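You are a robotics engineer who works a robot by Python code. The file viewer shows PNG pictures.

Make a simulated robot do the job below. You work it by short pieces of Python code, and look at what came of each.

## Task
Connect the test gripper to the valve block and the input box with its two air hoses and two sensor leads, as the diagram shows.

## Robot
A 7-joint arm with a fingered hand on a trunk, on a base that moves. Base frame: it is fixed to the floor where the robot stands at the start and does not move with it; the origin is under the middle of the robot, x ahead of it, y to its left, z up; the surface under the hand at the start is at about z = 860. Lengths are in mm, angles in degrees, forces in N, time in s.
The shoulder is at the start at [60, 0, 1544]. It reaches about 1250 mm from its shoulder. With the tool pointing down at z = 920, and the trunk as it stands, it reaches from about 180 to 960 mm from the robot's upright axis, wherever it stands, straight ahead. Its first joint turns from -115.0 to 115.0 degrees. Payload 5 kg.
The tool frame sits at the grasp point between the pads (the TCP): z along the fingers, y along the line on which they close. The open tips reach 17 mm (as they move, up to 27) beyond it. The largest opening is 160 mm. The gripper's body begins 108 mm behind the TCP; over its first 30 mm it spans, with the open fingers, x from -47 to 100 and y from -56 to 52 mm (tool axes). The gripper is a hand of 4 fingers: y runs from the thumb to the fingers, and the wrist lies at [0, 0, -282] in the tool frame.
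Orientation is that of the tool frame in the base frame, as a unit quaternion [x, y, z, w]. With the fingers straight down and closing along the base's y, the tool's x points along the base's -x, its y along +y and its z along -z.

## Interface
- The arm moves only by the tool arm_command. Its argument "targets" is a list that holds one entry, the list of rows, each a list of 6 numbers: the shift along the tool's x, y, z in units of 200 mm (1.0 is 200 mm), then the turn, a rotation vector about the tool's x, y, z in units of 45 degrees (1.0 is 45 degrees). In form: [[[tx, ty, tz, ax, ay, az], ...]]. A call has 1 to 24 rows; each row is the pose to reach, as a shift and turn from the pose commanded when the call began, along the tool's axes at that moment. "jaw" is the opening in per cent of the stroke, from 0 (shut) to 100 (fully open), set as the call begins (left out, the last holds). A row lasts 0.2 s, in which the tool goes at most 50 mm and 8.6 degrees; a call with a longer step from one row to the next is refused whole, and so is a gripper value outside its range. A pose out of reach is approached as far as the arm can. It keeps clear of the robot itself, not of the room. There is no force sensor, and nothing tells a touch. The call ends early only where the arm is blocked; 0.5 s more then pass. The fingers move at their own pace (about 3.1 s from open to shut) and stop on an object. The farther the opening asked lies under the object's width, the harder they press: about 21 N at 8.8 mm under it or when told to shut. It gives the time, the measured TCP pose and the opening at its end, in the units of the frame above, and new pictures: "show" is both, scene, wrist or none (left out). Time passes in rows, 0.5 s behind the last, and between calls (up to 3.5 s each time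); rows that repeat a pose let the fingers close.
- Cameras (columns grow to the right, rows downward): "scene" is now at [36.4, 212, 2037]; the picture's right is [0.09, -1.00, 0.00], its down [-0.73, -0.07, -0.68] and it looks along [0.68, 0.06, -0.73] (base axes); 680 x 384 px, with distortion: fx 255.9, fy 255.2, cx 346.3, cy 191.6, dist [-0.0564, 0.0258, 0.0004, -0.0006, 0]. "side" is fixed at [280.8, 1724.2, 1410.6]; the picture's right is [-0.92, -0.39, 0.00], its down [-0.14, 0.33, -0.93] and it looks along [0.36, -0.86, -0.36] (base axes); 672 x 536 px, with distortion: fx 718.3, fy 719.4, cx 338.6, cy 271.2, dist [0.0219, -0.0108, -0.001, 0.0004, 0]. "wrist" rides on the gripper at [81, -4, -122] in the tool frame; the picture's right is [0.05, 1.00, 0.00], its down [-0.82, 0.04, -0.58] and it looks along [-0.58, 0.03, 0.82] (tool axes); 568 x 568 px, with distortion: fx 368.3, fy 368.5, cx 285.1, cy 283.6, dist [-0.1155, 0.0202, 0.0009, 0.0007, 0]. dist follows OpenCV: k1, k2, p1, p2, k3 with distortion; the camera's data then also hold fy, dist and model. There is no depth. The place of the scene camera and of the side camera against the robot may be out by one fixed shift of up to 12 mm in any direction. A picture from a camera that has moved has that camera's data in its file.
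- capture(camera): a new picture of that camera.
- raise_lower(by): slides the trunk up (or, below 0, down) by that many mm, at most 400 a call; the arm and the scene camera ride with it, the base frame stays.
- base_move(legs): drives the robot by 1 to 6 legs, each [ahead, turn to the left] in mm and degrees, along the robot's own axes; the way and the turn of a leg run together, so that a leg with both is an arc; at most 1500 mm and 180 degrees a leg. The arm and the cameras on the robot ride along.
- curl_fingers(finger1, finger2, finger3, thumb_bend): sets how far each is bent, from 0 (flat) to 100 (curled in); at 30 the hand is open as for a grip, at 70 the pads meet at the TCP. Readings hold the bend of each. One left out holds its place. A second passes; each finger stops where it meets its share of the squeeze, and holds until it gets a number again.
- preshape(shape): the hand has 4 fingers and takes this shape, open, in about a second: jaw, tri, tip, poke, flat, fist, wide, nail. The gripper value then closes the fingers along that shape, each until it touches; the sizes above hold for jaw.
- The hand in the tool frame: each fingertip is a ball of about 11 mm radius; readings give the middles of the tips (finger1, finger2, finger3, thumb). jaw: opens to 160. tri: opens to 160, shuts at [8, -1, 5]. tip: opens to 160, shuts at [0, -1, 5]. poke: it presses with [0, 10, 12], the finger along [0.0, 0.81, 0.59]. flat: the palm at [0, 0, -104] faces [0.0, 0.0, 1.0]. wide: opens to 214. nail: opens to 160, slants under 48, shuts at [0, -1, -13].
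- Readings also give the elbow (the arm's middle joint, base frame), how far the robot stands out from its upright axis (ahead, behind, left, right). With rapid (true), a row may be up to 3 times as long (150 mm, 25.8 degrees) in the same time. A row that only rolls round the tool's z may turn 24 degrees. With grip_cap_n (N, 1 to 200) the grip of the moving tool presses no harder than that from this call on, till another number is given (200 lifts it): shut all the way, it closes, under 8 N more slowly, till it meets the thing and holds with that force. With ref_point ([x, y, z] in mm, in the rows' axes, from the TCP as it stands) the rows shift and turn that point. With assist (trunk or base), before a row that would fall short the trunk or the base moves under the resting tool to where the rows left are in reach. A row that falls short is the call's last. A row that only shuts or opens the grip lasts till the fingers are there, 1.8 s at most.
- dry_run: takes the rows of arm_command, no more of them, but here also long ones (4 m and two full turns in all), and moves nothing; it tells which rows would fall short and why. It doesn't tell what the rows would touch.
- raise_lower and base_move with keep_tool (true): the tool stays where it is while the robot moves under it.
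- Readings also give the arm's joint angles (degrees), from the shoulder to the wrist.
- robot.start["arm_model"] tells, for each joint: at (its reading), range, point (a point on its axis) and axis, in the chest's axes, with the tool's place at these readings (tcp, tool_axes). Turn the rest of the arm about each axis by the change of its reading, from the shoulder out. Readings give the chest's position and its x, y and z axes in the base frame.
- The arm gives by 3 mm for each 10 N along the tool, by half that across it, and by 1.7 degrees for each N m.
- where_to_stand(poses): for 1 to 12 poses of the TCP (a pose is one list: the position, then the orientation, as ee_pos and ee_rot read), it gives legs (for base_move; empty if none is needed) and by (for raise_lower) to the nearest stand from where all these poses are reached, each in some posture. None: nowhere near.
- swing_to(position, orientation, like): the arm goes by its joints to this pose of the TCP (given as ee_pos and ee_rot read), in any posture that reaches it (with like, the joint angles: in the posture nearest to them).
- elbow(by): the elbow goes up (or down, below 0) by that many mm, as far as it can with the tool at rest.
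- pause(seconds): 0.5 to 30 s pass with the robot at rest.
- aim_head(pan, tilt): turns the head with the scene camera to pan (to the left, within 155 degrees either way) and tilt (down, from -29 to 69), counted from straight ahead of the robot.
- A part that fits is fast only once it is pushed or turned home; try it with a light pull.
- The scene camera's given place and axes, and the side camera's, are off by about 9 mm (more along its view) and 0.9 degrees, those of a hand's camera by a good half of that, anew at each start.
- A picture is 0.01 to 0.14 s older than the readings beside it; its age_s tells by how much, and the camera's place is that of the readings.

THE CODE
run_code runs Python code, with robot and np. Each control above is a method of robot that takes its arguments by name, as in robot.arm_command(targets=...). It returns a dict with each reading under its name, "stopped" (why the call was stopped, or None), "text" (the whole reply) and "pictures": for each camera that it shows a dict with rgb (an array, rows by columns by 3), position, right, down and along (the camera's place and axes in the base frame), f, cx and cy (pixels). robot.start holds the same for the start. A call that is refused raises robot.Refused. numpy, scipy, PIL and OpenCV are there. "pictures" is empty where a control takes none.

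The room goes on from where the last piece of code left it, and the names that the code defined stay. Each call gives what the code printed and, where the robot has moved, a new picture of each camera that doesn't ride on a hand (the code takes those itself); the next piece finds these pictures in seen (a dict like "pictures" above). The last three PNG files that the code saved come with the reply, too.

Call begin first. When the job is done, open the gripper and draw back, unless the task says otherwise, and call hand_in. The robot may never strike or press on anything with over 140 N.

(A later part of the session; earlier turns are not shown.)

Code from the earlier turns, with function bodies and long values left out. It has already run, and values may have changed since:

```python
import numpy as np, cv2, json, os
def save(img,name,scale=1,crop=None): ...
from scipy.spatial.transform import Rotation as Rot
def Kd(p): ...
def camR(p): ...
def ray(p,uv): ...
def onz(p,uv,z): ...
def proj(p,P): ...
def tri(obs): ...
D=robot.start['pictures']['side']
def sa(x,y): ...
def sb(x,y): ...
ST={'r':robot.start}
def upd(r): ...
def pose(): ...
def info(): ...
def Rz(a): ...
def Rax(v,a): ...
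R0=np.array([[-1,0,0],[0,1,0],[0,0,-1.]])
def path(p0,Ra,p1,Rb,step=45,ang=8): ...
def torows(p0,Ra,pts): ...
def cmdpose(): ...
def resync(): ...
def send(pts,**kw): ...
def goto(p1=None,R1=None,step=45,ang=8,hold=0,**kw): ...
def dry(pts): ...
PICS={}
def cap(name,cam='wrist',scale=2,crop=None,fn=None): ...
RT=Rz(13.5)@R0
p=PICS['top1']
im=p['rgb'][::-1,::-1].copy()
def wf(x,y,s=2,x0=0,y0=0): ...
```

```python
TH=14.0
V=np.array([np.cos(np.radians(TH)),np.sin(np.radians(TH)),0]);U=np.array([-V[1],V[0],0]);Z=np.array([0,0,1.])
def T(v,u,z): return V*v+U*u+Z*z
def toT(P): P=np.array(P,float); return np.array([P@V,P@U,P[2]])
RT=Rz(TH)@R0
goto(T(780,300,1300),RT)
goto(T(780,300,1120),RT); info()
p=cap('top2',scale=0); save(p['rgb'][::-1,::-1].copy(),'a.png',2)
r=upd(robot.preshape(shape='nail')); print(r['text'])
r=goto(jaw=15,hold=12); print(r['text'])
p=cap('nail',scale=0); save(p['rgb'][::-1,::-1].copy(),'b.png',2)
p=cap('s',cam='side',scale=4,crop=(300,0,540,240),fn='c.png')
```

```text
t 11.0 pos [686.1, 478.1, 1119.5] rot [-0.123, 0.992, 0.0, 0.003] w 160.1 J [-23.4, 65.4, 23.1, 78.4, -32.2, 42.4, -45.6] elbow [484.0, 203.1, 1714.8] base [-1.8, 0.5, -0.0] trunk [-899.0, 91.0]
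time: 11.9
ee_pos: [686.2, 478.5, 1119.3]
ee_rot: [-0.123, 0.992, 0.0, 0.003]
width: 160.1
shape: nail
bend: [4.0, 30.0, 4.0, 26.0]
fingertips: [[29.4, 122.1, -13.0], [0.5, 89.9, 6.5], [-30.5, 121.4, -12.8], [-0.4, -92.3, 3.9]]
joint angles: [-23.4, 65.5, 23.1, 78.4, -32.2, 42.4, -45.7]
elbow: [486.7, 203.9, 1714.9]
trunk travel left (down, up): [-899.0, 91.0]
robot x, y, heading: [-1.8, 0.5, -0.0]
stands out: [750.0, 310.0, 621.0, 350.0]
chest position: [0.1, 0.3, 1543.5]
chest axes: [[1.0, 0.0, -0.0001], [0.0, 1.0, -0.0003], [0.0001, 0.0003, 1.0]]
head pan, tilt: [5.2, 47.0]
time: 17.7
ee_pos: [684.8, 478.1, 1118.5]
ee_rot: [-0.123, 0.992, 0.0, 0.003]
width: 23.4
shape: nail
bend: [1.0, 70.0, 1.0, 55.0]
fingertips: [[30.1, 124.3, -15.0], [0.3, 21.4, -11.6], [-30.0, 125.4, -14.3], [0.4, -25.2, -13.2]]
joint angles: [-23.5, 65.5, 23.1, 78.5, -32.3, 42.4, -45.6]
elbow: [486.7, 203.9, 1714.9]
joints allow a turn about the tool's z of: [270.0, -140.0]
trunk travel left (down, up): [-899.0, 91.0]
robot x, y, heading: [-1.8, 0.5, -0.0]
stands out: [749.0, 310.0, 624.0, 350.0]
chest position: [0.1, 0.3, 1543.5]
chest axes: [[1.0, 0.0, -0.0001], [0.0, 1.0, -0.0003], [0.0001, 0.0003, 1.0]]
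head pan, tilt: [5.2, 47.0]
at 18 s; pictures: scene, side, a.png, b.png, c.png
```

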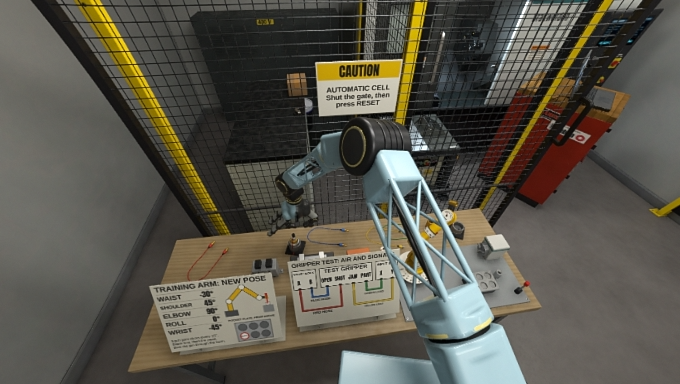

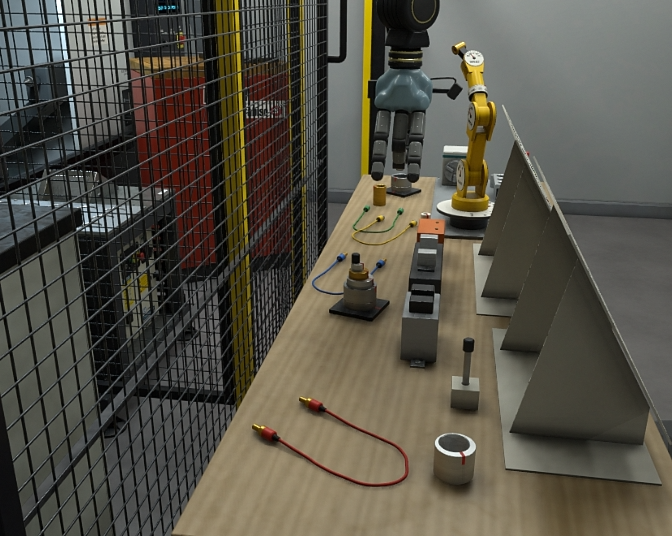

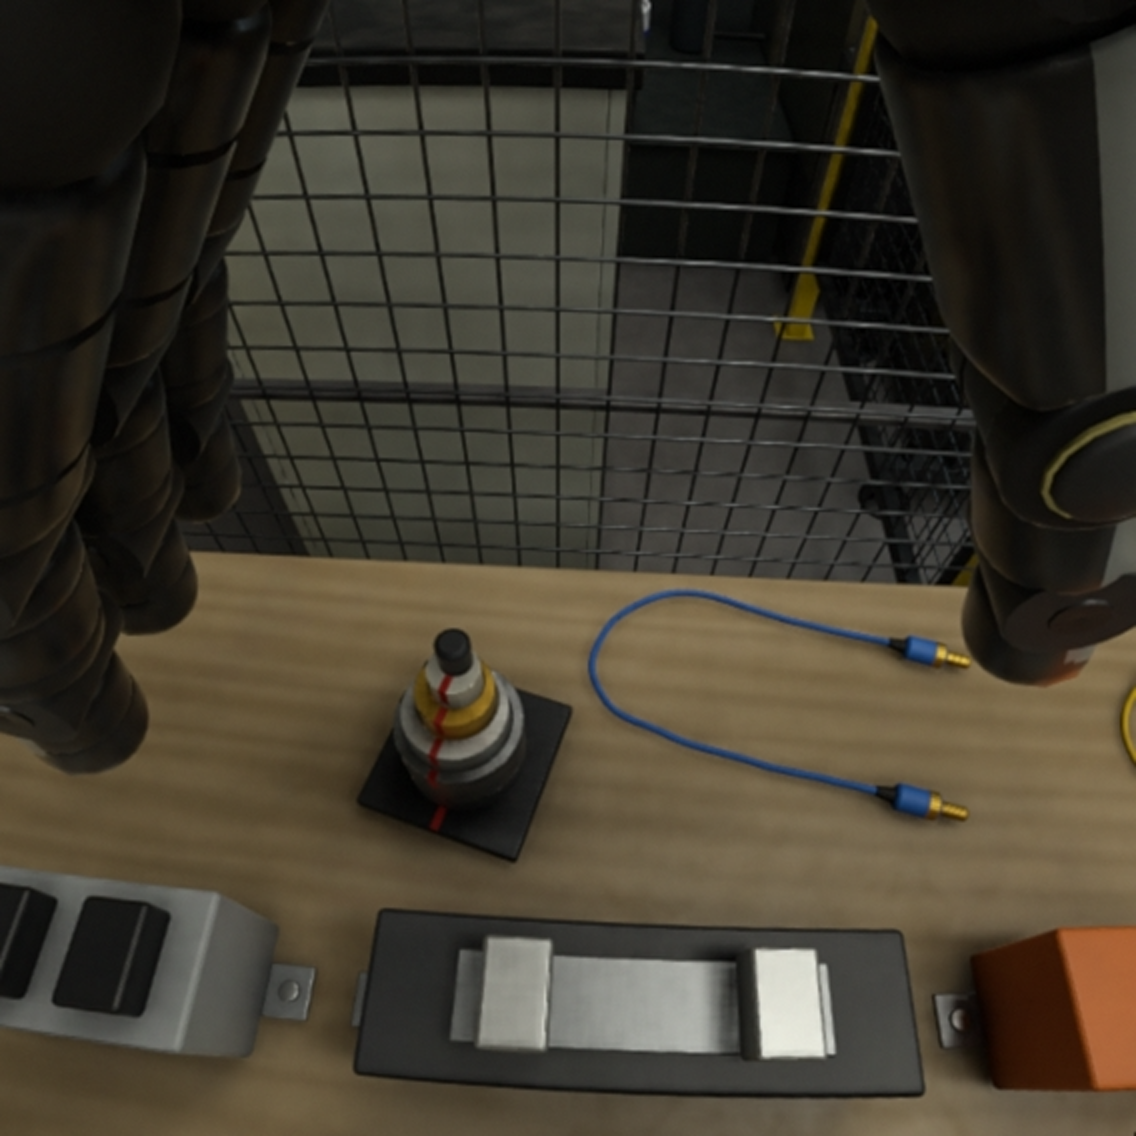

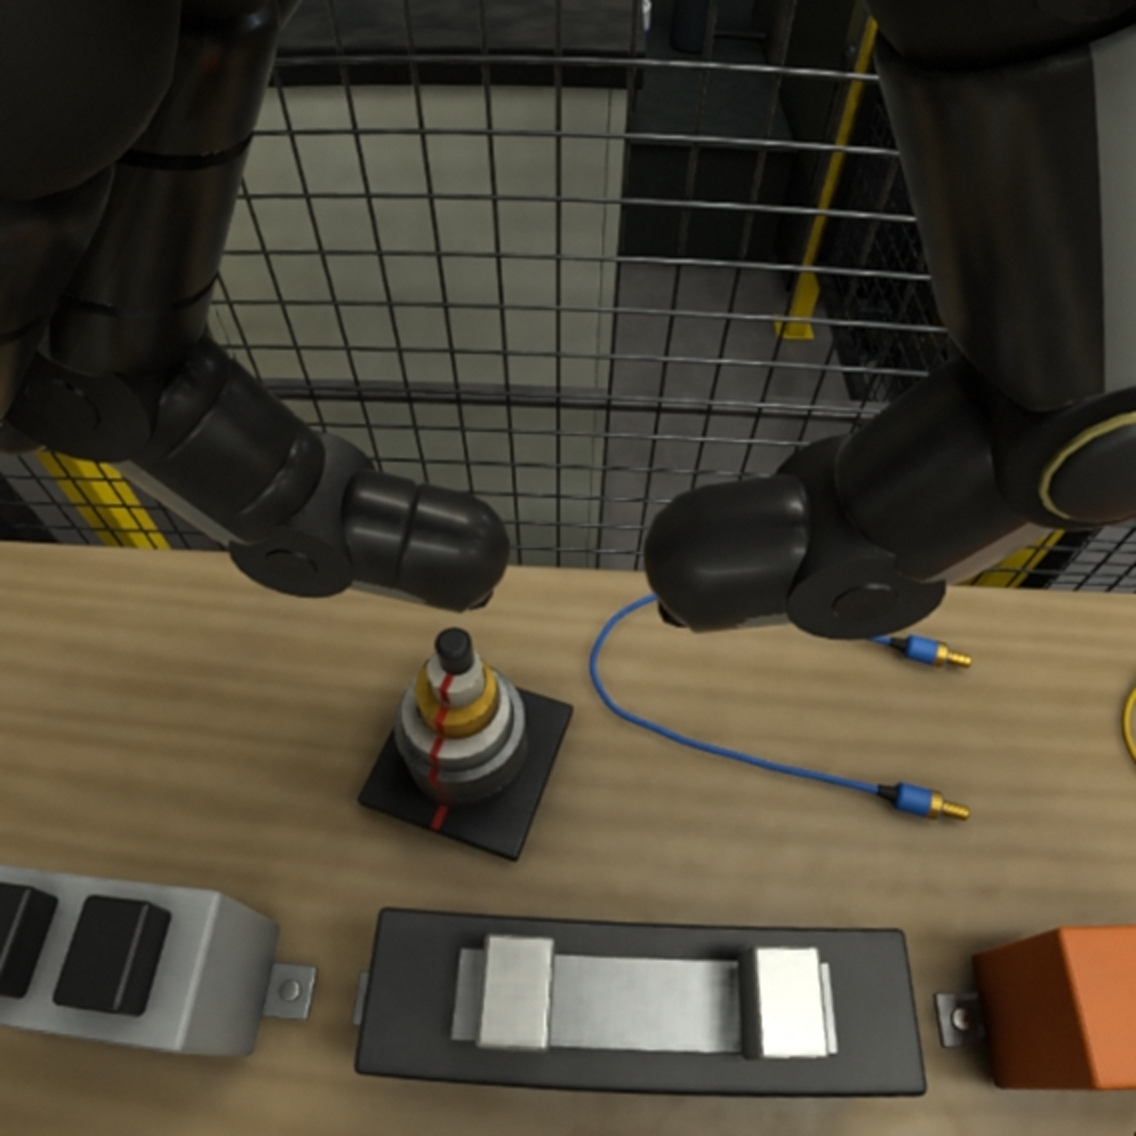

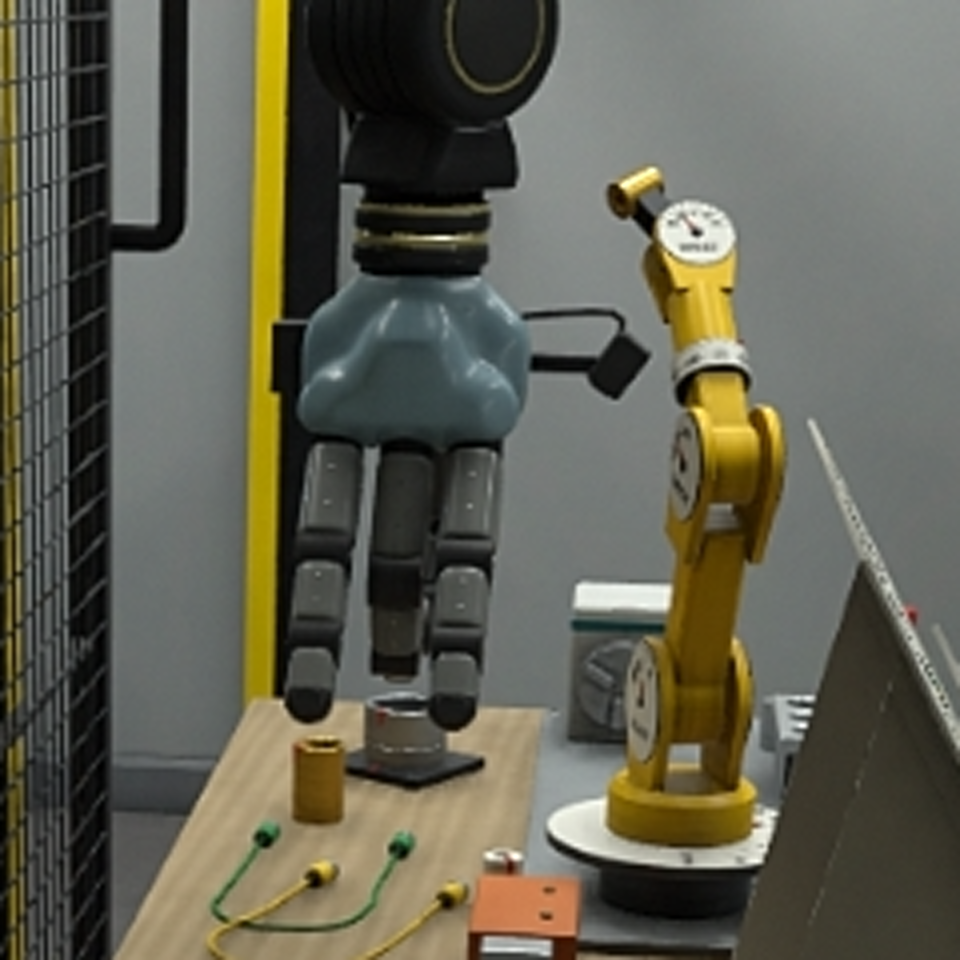

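```python
goto(T(790,300,1100),Rz(-90)@RT); info()
ims=[]
def sidecrop(s=3):
    p=robot.capture(camera='side')['pictures']['side']
    c=proj(p,pose()[0])[0].astype(int)
    a=p['rgb'][max(0,c[1]-130):c[1]+25,c[0]-80:c[0]+80]
    return cv2.resize(a,(160*s,155*s),interpolation=cv2.INTER_CUBIC)
goto(jaw=10,hold=4); ims.append(sidecrop()); print(ST['r']['fingertips'],ST['r']['bend'],ST['r']['width'])
upd(robot.preshape(shape='tip')); goto(jaw=10,hold=14); ims.append(sidecrop()); print(ST['r']['fingertips'],ST['r']['bend'],ST['r']['width'])
p=cap('tip',scale=0); save(p['rgb'][::-1,::-1].copy(),'b.png',1.5)
r=upd(robot.curl_fingers(finger1=100,finger3=100)); print(r['fingertips'],r['bend'])
r=upd(robot.pause(seconds=2)); print(r['fingertips'],r['bend'],r['width'])
ims.append(sidecrop())
p=cap('tip2',scale=0); save(p['rgb'][::-1,::-1].copy(),'c.png',1.5)
save(np.hstack(ims),'a.png')
```

```text
t 20.6 pos [694.8, 480.1, 1099.0] rot [0.615, 0.788, -0.002, 0.0] w 23.4 J [-35.0, 65.5, 3.6, 75.5, -5.3, 39.1, 26.6] elbow [445.6, 273.3, 1710.9] base [-1.8, 0.5, -0.0] trunk [-899.0, 91.0]
[[30.4, 124.3, -13.4], [0.1, 18.0, -11.9], [-30.2, 123.4, -14.2], [0.0, -21.1, -13.6]] [2.0, 71.0, 2.0, 57.0] 15.6
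[[30.3, 122.0, -13.5], [-0.8, 17.9, 6.1], [-30.9, 122.2, -13.2], [-0.4, -20.8, 3.8]] [3.0, 66.0, 2.0, 66.0] 16.2
[[29.6, 86.1, 9.8], [-0.8, 17.9, 6.1], [-30.1, 87.3, 9.7], [-0.4, -20.8, 3.8]] [30.0, 66.0, 30.0, 66.0]
[[30.0, 10.0, 14.2], [-0.8, 17.9, 6.1], [-30.5, 10.9, 14.1], [-0.4, -20.8, 3.8]] [67.0, 66.0, 67.0, 67.0] 29.2
at 33 s; pictures: scene, side, b.png, c.png, a.png
```

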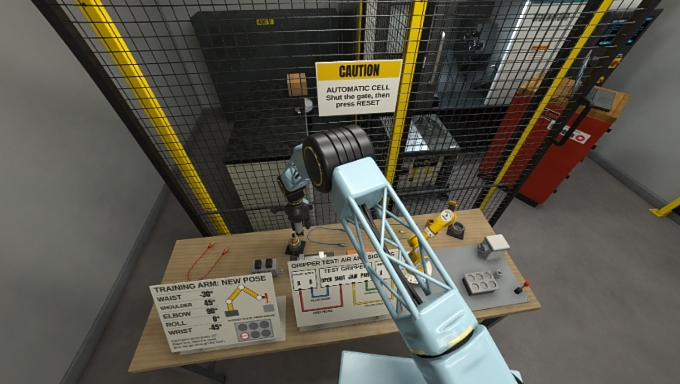

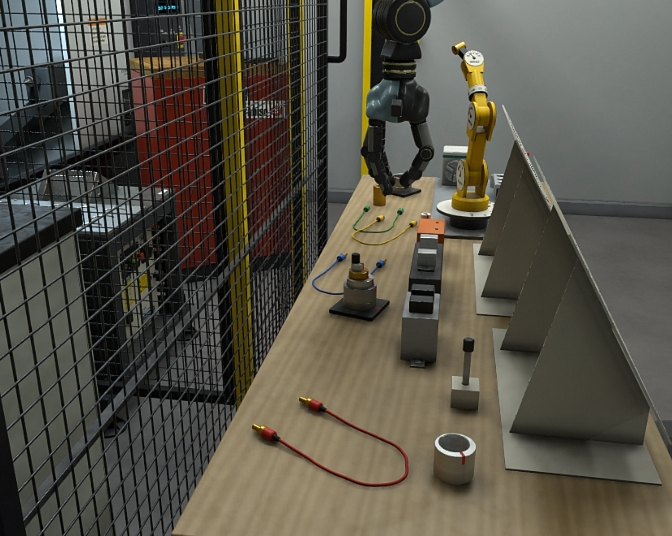

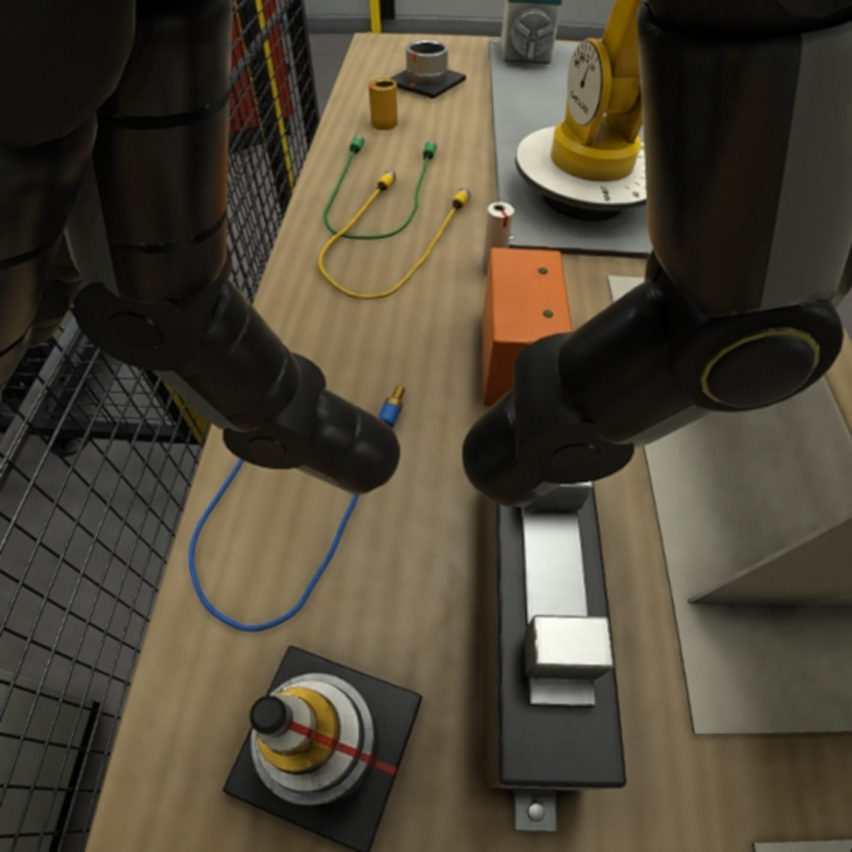

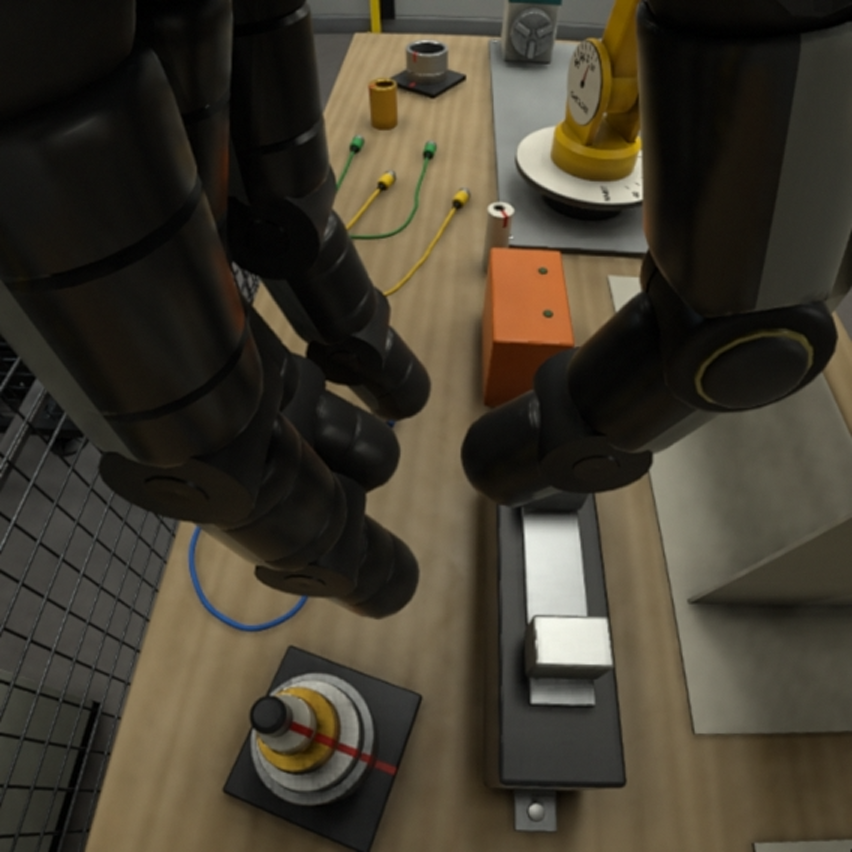

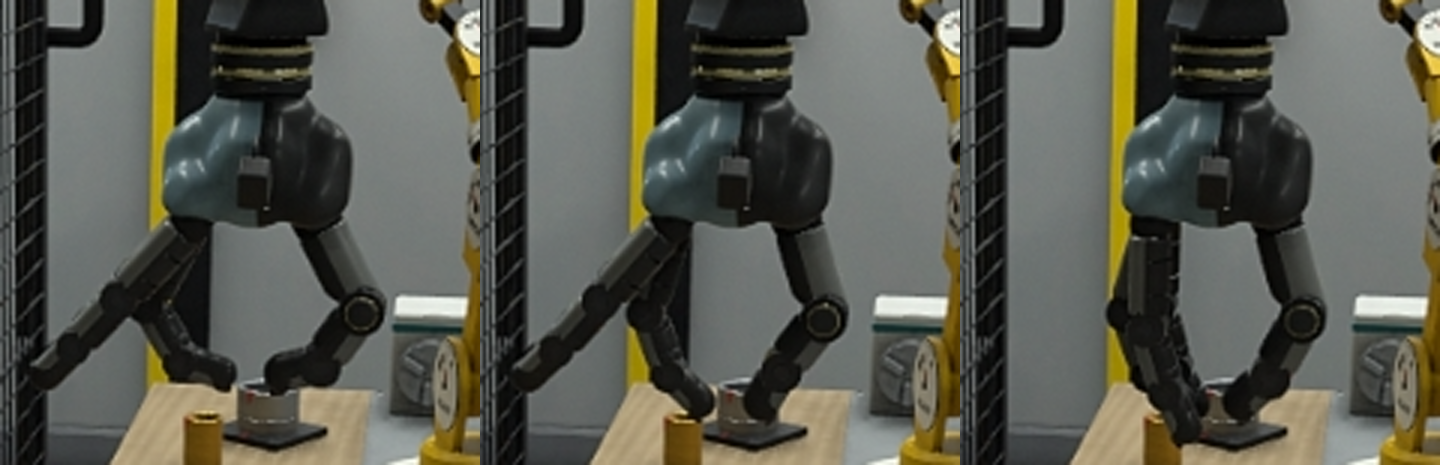

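```python
ims=[]
r=upd(robot.pause(seconds=3)); print(r['fingertips'],r['bend'],r['width'])
ims.append(sidecrop())
p=cap('tip3',scale=0); save(p['rgb'][::-1,::-1].copy(),'c.png',1.5)
goto(None,RT); ims.append(sidecrop()); r=ST['r']; print(r['fingertips'],r['bend'],r['width'])
save(np.hstack(ims),'a.png')
```

```text
[[30.1, -17.9, -10.0], [-0.8, 17.9, 6.1], [-29.9, -17.9, -10.2], [-0.9, -19.9, 4.0]] [82.0, 66.0, 82.0, 66.0] 18.5
[[29.7, -25.8, -45.9], [-0.8, 17.9, 6.1], [-30.1, -26.3, -45.9], [-1.0, -21.0, 4.1]] [97.0, 66.0, 97.0, 37.0] 43.5
at 39 s; pictures: scene, side, c.png, a.png
```

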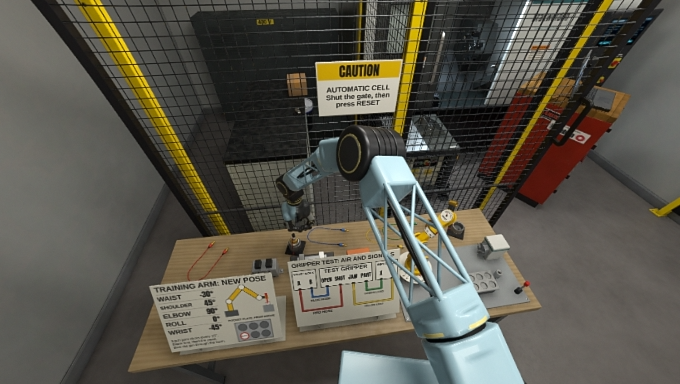

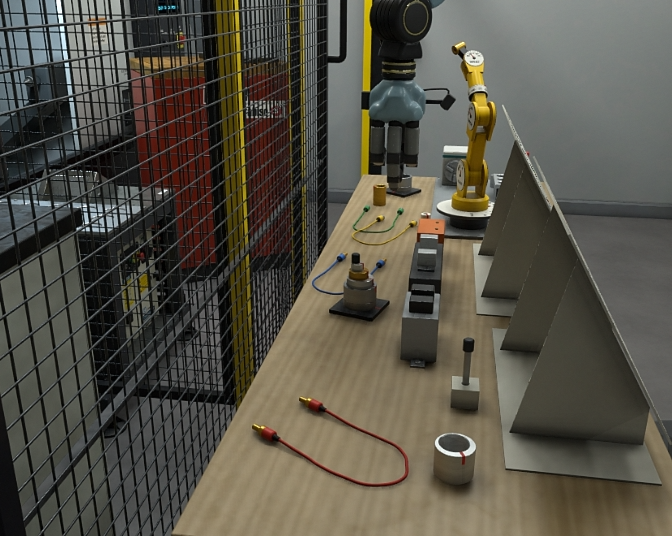

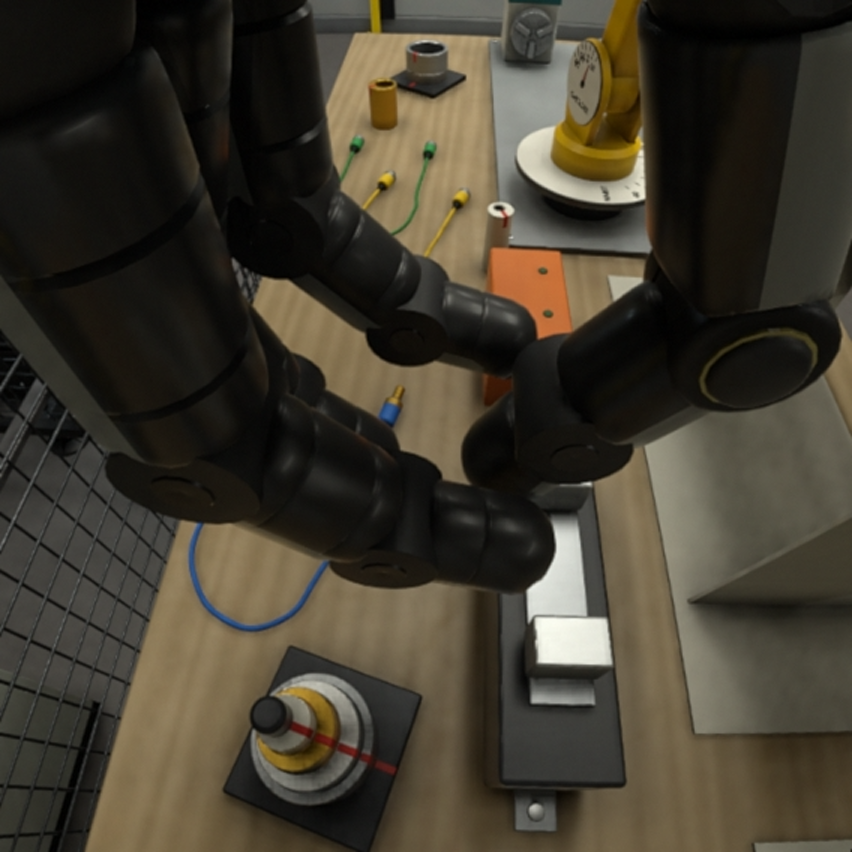

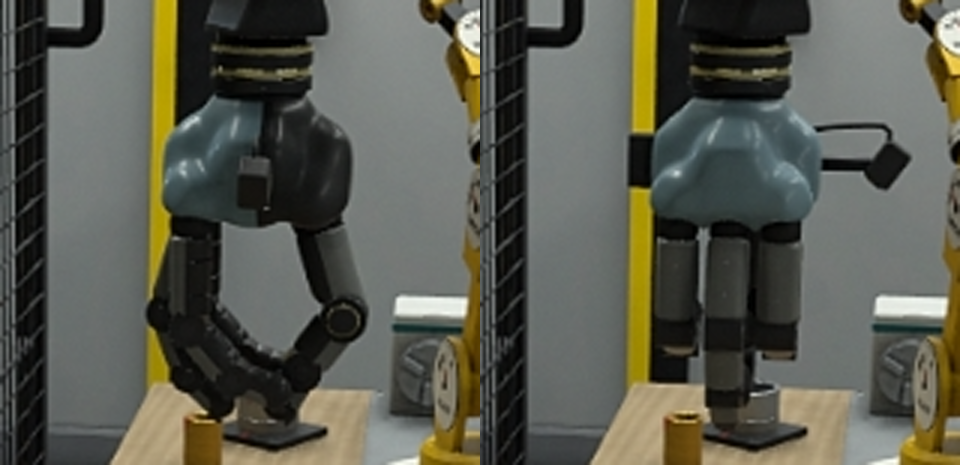

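```python
goto(T(780,280,1200),RT)
upd(robot.preshape(shape='wide')); upd(robot.pause(seconds=2)); print(ST['r']['fingertips'])
def tilt(pitch=0,roll=0,yaw=0):
    # pitch>0: wrist leans toward +v ; roll>0: wrist leans toward -u (finger side rises)
    return Rax(U,pitch)@Rax(V,roll)@Rz(yaw)@RT
print(-tilt(10)[:,2]@V, -tilt(0,10)[:,2]@U)
views=[('v0',T(780,280,1200),tilt()),('v1',T(720,280,1260),tilt(15)),('v2',T(720,120,1260),tilt(10,-10)),('v3',T(700,400,1260),tilt(10,10)),
('v4',T(780,300,1230),tilt(0,0,-45)),('v5',T(780,300,1230),tilt(0,0,-90)),('v6',T(780,300,1230),tilt(0,0,-135)),('v7',T(780,260,1230),tilt(0,0,-180))]
for n,P,R in views:
    goto(P,R,hold=1); cap(n,scale=0); print(n,toT(pose()[0]),pose()[0]-P,ST['r']['joint angles'])
save(np.vstack([np.hstack([PICS['v%d'%i]['rgb'][::-1,::-1] for i in range(k,k+2)]) for k in (0,2)]),'a.png',1.3)
save(np.vstack([np.hstack([PICS['v%d'%i]['rgb'][::-1,::-1] for i in range(k,k+2)]) for k in (4,6)]),'b.png',1.3)
```

```text
[[29.7, 119.2, -11.0], [0.9, 117.8, -10.7], [-30.4, 118.4, -11.1], [-0.5, -120.4, -16.8]]
0.1736481776669303 -0.1736481776669303
v0 [ 779.1  278.9 1201.5] [-0.6 -1.3  1.5] [-21.0, 58.1, 24.4, 82.0, -29.1, 46.2, -48.3]
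v1 [ 721.7  280.9 1259.8] [ 1.4  1.3 -0.2] [-17.4, 56.8, 30.8, 80.2, -22.0, 63.3, -52.7]
v2 [ 720.7  119.  1259.3] [ 0.9 -0.8 -0.7] [-12.1, 49.9, 24.0, 91.6, -29.9, 58.0, -55.1]
v3 [ 699.5  400.8 1259.5] [-0.6  0.6 -0.5] [-20.9, 56.8, 34.7, 82.2, -19.3, 52.1, -47.8]
v4 [ 780.6  301.1 1228.4] [ 0.3  1.2 -1.6] [-28.3, 54.7, 14.9, 80.9, -16.9, 46.2, -10.1]
v5 [ 780.1  300.5 1229.3] [-0.1  0.5 -0.7] [-34.9, 53.8, 4.3, 80.8, -4.9, 45.5, 27.2]
v6 [ 780.8  298.2 1230.4] [ 1.2 -1.6  0.4] [-41.3, 53.9, -6.2, 80.8, 7.1, 45.6, 63.9]
v7 [ 780.4  259.2 1228.5] [ 0.6 -0.7 -1.5] [-45.3, 53.6, -16.4, 83.8, 18.9, 45.2, 97.8]
at 56 s; pictures: scene, side, a.png, b.png
```

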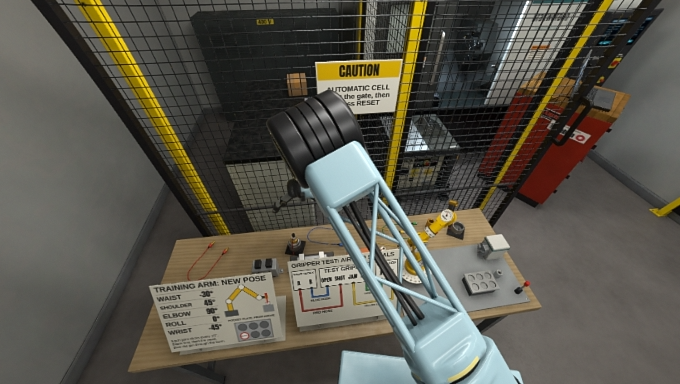

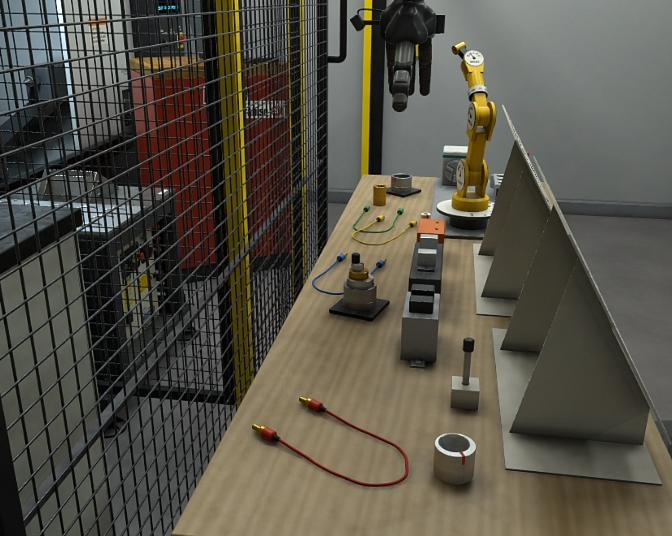

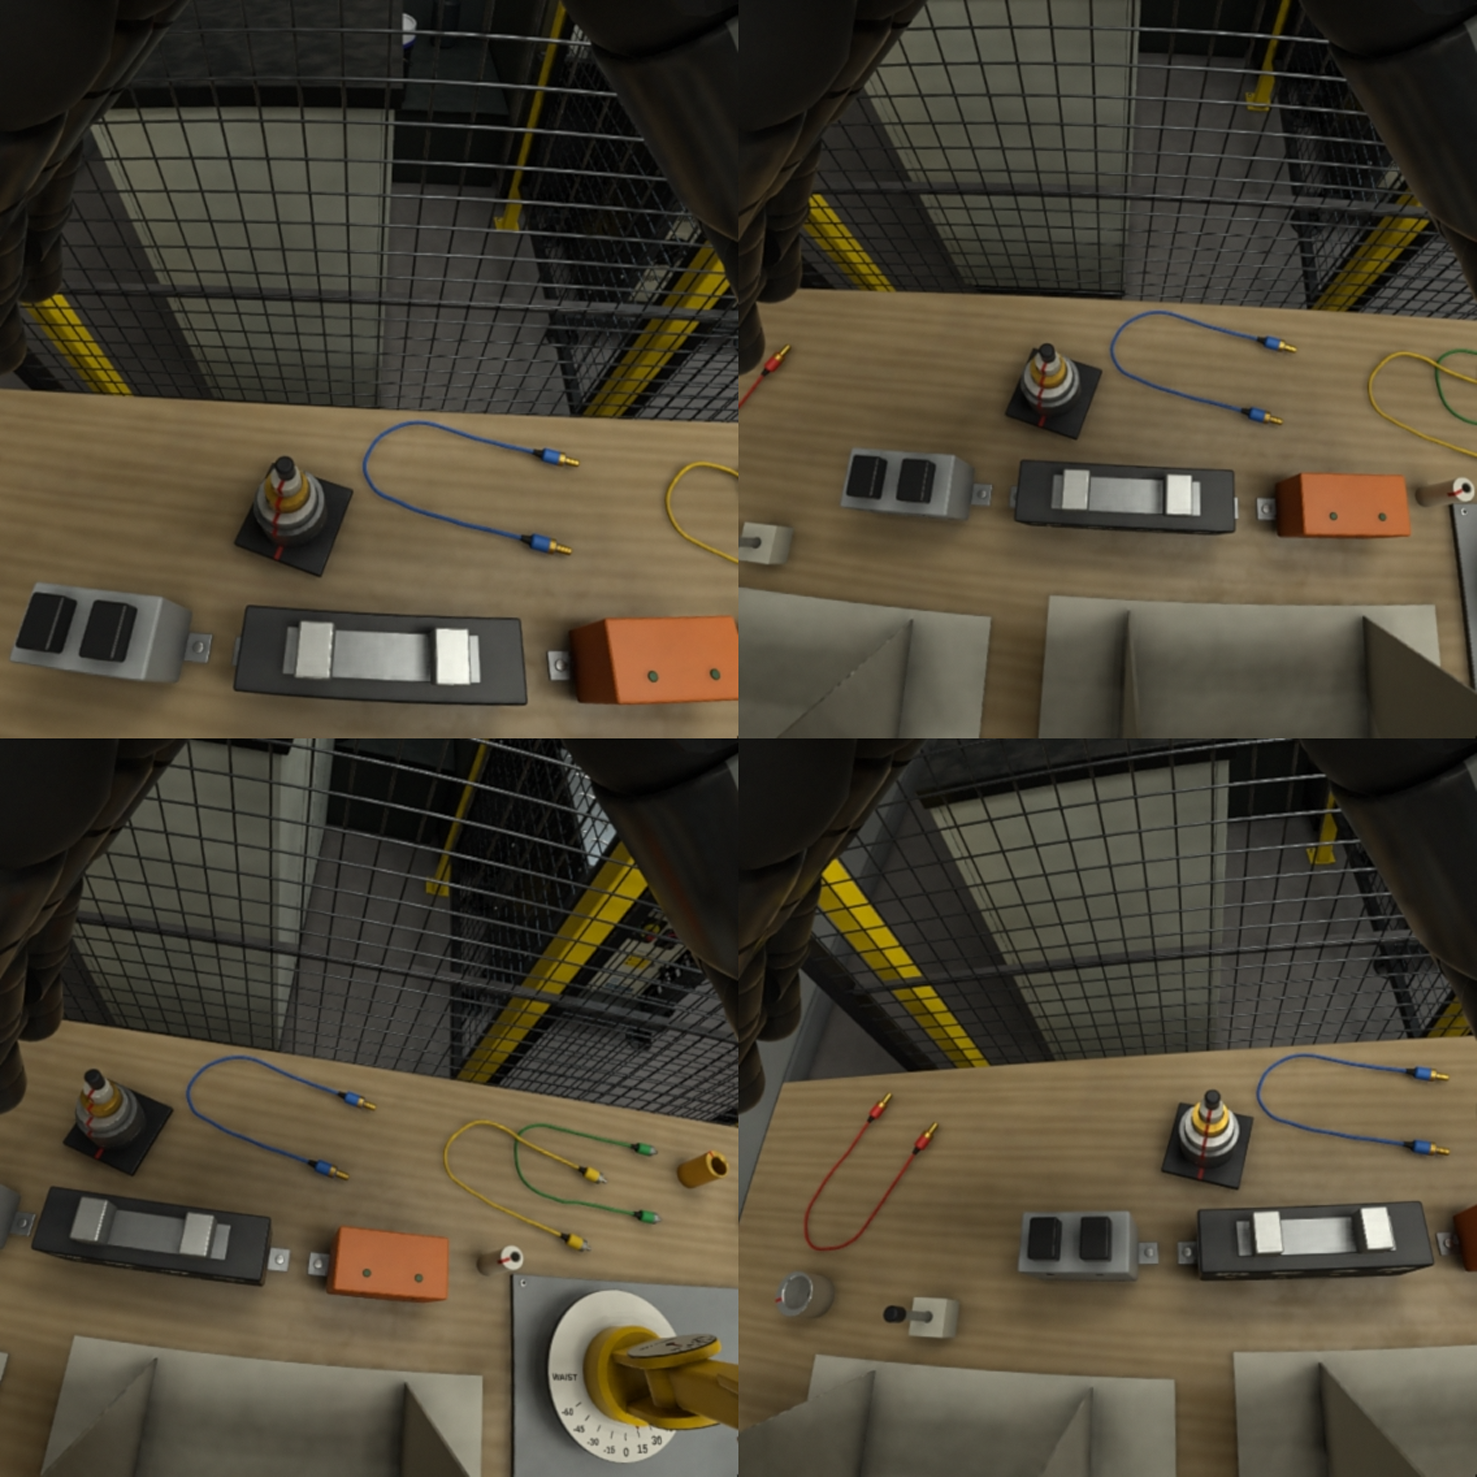

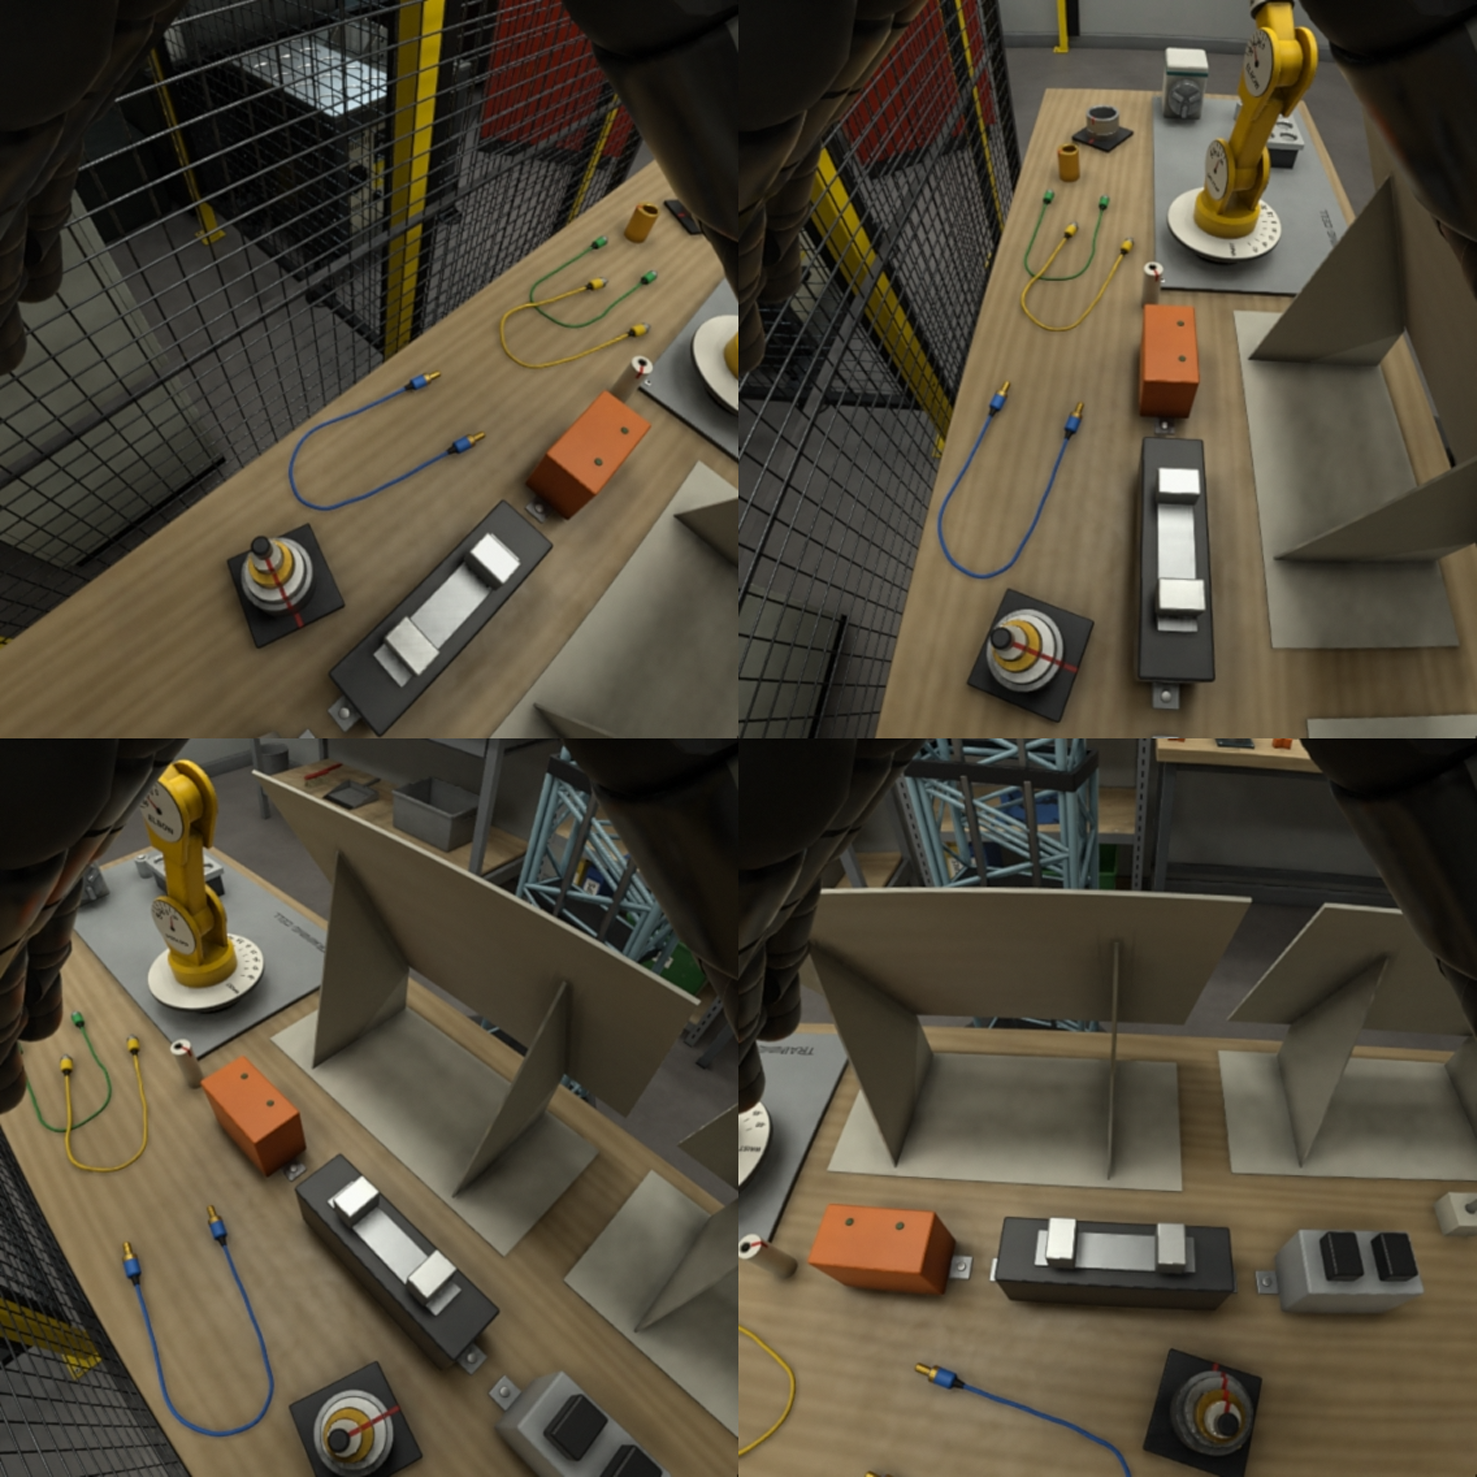

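```python
from scipy.optimize import least_squares
from scipy import ndimage as ndi
# nominal hand-eye
HE=[]
for n in ['top1','top2']+['v%d'%i for i in range(8)]:
    p=PICS[n]; t,R=p['tcp']; HE.append(np.r_[R.T@(p['position']-t), Rot.from_matrix(R.T@camR(p)).as_rotvec()])
HE=np.array(HE); print(np.round(HE.mean(0),4).tolist(), np.round(HE.std(0),4).tolist())
def colmask(rgb,c):
    h=cv2.cvtColor(rgb,cv2.COLOR_RGB2HSV).astype(int);H,Sa,Va=h[...,0],h[...,1],h[...,2]
    if c=='blue': return (H>98)&(H<122)&(Sa>110)&(Va>50)
    if c=='green': return (H>55)&(H<88)&(Sa>100)&(Va>35)
    if c=='yellow': return (H>19)&(H<32)&(Sa>170)&(Va>100)
    if c=='red': return ((H<6)|(H>172))&(Sa>130)&(Va>55)
def blob(p,P,c,rad=9,op=None):
    uv=proj(p,P)[0]
    if not(12<uv[0]<556 and 12<uv[1]<556): return None
    s=4; x0,y0=int(uv[0])-20,int(uv[1])-20
    a=cv2.getRectSubPix(p['rgb'],(41,41),(x0+20,y0+20)); a=cv2.resize(a,None,fx=s,fy=s,interpolation=cv2.INTER_CUBIC)
    if c=='led':
        m=(a[...,0].astype(int)-a[...,1]<35)
    else:
        m=colmask(a,c); m=ndi.binary_closing(m,iterations=3)
        d=np.linalg.norm(np.array(P)-p['position']); k=int(368/d*4*s)
        m=cv2.morphologyEx(m.astype('u1'),cv2.MORPH_OPEN,cv2.getStructuringElement(cv2.MORPH_ELLIPSE,(2*k+1,2*k+1)))>0
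    L,n=ndi.label(m); best=None
    for i in range(1,n+1):
        yy,xx=np.nonzero(L==i); q=np.array([x0+(xx.mean()+.5)/s-.5,y0+(yy.mean()+.5)/s-.5])
        if len(xx)<40 or (c=='led' and len(xx)>1500): continue
        e=np.linalg.norm(q-uv)
        if e<rad and (best is None or e<best[0]): best=(e,q)
    return None if best is None else best[1]
p=PICS['top1']
F={'led1':(onz(p,wf(687,863),931),'led'),'led2':(onz(p,wf(764,865),931),'led'),
'b1':(onz(p,wf(636,634),868),'blue'),'b2':(onz(p,wf(607,732),868),'blue'),
'y1':(onz(p,wf(1007,702),868),'yellow'),'y2':(onz(p,wf(998,803),868),'yellow'),'g2':(onz(p,wf(1108,756),868),'green'),
'g1':(onz(PICS['v2'],wf(645,1149-738,1.3),868),'green'),'r1':(onz(PICS['v3'],wf(877-738,1110-738,1.3),868),'red'),'r2':(onz(PICS['v3'],wf(921-738,1142-738,1.3),868),'red')}
OBS=[]
names=['top1','top2']+['v%d'%i for i in range(8)]
for f,(P,c) in F.items():
    for n in names:
        q=blob(PICS[n],P,c,rad=13)
        if q is not None: OBS.append((n,f,q))
    o=[(PICS[n],q) for n,ff,q in OBS if ff==f]
    print(f,len(o),*( (toT(tri(o)[0]),tri(o)[1]) if len(o)>1 else (toT(P),)))
```

```text
[81.4021, -4.2693, -122.0394, -0.4909, -0.4663, 1.4669] [0.7148, 0.7125, 1.1746, 0.0015, 0.0012, 0.0019]
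led1 8 [709.6  64.6 929.9] [1.0, 0.5, 2.1, 1.3, 0.5, 2.9, 0.8, 2.8]
led2 8 [709.5  14.3 930.1] [1.0, 0.2, 2.0, 1.3, 0.5, 3.3, 0.6, 3.1]
b1 9 [920.6  91.2 862.5] [2.0, 1.6, 0.6, 2.5, 1.5, 1.5, 1.2, 1.4, 2.3]
b2 10 [829.1 114.4 859.5] [2.1, 1.9, 0.7, 2.4, 2.0, 1.6, 0.6, 1.8, 0.8, 3.8]
y1 5 [ 862.1 -225.7  867.1] [1.0, 0.7, 1.7, 4.1, 2.1]
y2 5 [ 773.5 -194.   866.2] [1.0, 1.0, 1.6, 3.9, 1.7]
g2 5 [ 814.8 -303.2  866.3] [0.8, 1.0, 2.1, 4.3, 2.5]
g1 3 [ 905.9 -305.5  873.4] [0.7, 3.0, 2.4]
r1 1 [910. 799. 868.]
r2 2 [861.7 725.4 857.4] [0.9, 0.9]
at 56 s; pictures: none, as the robot has not moved
```

```python
he_t=np.array([81.2,-4.2,-122.0]); he_R=Rot.from_rotvec(HE.mean(0)[3:]).as_matrix()
def captcp(p):
    R=camR(p)@he_R.T; return p['position']-R@he_t, R
def m13(n,x,y):
    i=int(n[1])%4; return wf(x-738.4*(i%2),y-738.4*(i//2),1.3)
man={'sb_l':[('top1',wf(278,997)),('v1',m13('v1',1049,596)),('v2',m13('v2',74,1336)),('v3',m13('v3',1234,1352)),('v5',m13('v5',1273,648)),('v6',m13('v6',506,1255)),('v7',m13('v7',1182,1190))],
'sb_r':[('top1',wf(885,1022)),('v1',m13('v1',1435,605)),('v2',m13('v2',482,1376)),('v4',m13('v4',698,462)),('v5',m13('v5',1234,311)),('v6',m13('v6',271,1039)),('v7',m13('v7',827,1171))],
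's1_r':[('top1',wf(187,1026)),('v1',m13('v1',991,617)),('v3',m13('v3',1174,1380)),('v5',m13('v5',1307,720)),('v6',m13('v6',564,1280)),('v7',m13('v7',1232,1172))],
'gus_l':[('top1',wf(395,1022)),('v1',m13('v1',1130,611)),('v2',m13('v2',157,1358)),('v3',m13('v3',1322,1363)),('v4',m13('v4',534,704)),('v5',m13('v5',1277,558)),('v6',m13('v6',455,1196)),('v7',m13('v7',1110,1179))],
'gus_r':[('top1',wf(766,1039)),('v1',m13('v1',1364,616)),('v2',m13('v2',405,1383)),('v4',m13('v4',675,516)),('v5',m13('v5',1249,358)),('v6',m13('v6',314,1067)),('v7',m13('v7',896,1166))],
'gus_1':[('v1',m13('v1',912,619)),('v3',m13('v3',1092,1388)),('v6',m13('v6',636,1332)),('v7',m13('v7',1301,1166))],
'stk':[('top1',wf(292,628)),('top2',wf(453,644)),('v0',m13('v0',285,465)),('v1',m13('v1',1047,351)),('v2',m13('v2',93,1076)),('v3',m13('v3',1213,1097)),('v4',m13('v4',260,545)),('v5',m13('v5',1000,636)),('v6',m13('v6',339,1441)),('v7',m13('v7',1227,1425))],
'scr_v':[('top1',wf(203,843)),('top2',wf(289,991)),('v0',m13('v0',198,647)),('v1',m13('v1',982,494)),('v3',m13('v3',1149,1252)),('v6',m13('v6',504,1391)),('v7',m13('v7',1266,1281))],
'scr_i':[('top1',wf(615,870)),('v0',m13('v0',559,665)),('v1',m13('v1',1266,510)),('v2',m13('v2',317,1265)),('v7',m13('v7',961,1267))],
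}
OB2=list(OBS)+[(n,f,np.array(q)) for f,l in man.items() for n,q in l]
fs=[f for f in dict.fromkeys(f for _,f,_ in OB2) if sum(1 for o in OB2 if o[1]==f)>2]
OB2=[o for o in OB2 if o[1] in fs]
X0={f:tri([(PICS[n],q) for n,ff,q in OB2 if ff==f])[0] for f in fs}
def mk(p,t,R,dt,dr):
    q=dict(p); Rc=R@he_R@Rot.from_rotvec(dr).as_matrix(); q['position']=t+R@(he_t+dt); q['right'],q['down'],q['along']=Rc.T; return q
def runBA(src,st=1.0,sr=0.002):
    def res(x):
        dt,dr=x[:3],x[3:6]; e=x[6:6+6*len(names)].reshape(-1,6); X=x[6+6*len(names):].reshape(-1,3)
        cams={}
        for i,n in enumerate(names):
            t,R=src(PICS[n]); cams[n]=mk(PICS[n],t+e[i,:3],Rot.from_rotvec(e[i,3:]).as_matrix()@R,dt,dr)
        r=[(proj(cams[n],X[fs.index(f)])[0]-q)/0.5 for n,f,q in OB2]
        return np.r_[np.concatenate(r),(e[:,:3]/st).ravel(),(e[:,3:]/sr).ravel(),dt/4,dr/0.01]
    x0=np.r_[np.zeros(6+6*len(names)),np.array([X0[f] for f in fs]).ravel()]
    s=least_squares(res,x0,loss='soft_l1',x_scale='jac')
    e=s.x[6:6+6*len(names)].reshape(-1,6)
    print('cost',s.cost,'dt',s.x[:3],'dr',np.round(np.degrees(s.x[3:6]),2).tolist(),'px rms',np.sqrt(np.mean((s.fun[:2*len(OB2)]*.5)**2)),'e',np.round(e[:,:3].std(0),2).tolist(),np.round(np.degrees(e[:,3:].std(0)),2).tolist())
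    return s
s1=runBA(captcp); s2=runBA(lambda p:p['tcp']); s3=runBA(lambda p:p['cmd'])
for f,a,b in zip(fs,s1.x[6+6*len(names):].reshape(-1,3),s3.x[6+6*len(names):].reshape(-1,3)): print(f,toT(a),toT(b))
```

```text
cost 49.60598291866323 dt [-3.2  2.1 -0.3] dr [0.12, -0.03, -0.35] px rms 0.35035851515454985 e [0.6, 0.39, 0.98] [0.05, 0.06, 0.19]
cost 48.87016362062245 dt [-2.7  1.7  0.6] dr [0.11, 0.03, -0.46] px rms 0.34750927128181575 e [0.47, 0.58, 0.93] [0.07, 0.05, 0.19]
cost 54.70264665743714 dt [-2.9  2.3 -0.4] dr [0.12, -0.01, -0.6] px rms 0.34977209691593697 e [0.69, 0.9, 0.98] [0.13, 0.1, 0.11]
led1 [712.1  66.6 934.6] [711.6  66.1 935.3]
led2 [712.3  16.5 934.4] [712.   15.9 935. ]
b1 [922.2  93.2 865.3] [921.7  93.3 864.5]
b2 [830.1 116.6 865. ] [829.3 116.4 864.8]
y1 [ 867.  -227.5  864.2] [ 868.  -229.   863.1]
y2 [ 777.8 -195.7  864.1] [ 778.4 -197.2  863.7]
g2 [ 820.3 -307.3  861.9] [ 821.6 -309.5  861. ]
g1 [ 915.2 -315.9  863.4] [ 917.1 -318.7  861.4]
sb_l [621.9 339.5 858. ] [620.  338.6 859.2]
sb_r [623.3 -81.6 852.7] [622.9 -83.  853.4]
s1_r [596.3 399.2 857.6] [594.3 398.  859.3]
gus_l [612.4 255.1 858.2] [610.8 254.2 859.6]
gus_r [612.7   4.8 858.7] [612.1   3.7 859.7]
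gus_1 [586.3 482.3 860. ] [584.2 480.8 862.5]
stk [855.1 350.7 965.4] [853.5 350.9 965.5]
scr_v [722.5 423.2 861. ] [720.2 422.6 862. ]
scr_i [723.4 108.1 855.6] [722.4 107.5 856. ]
at 56 s; pictures: none, as the robot has not moved
```

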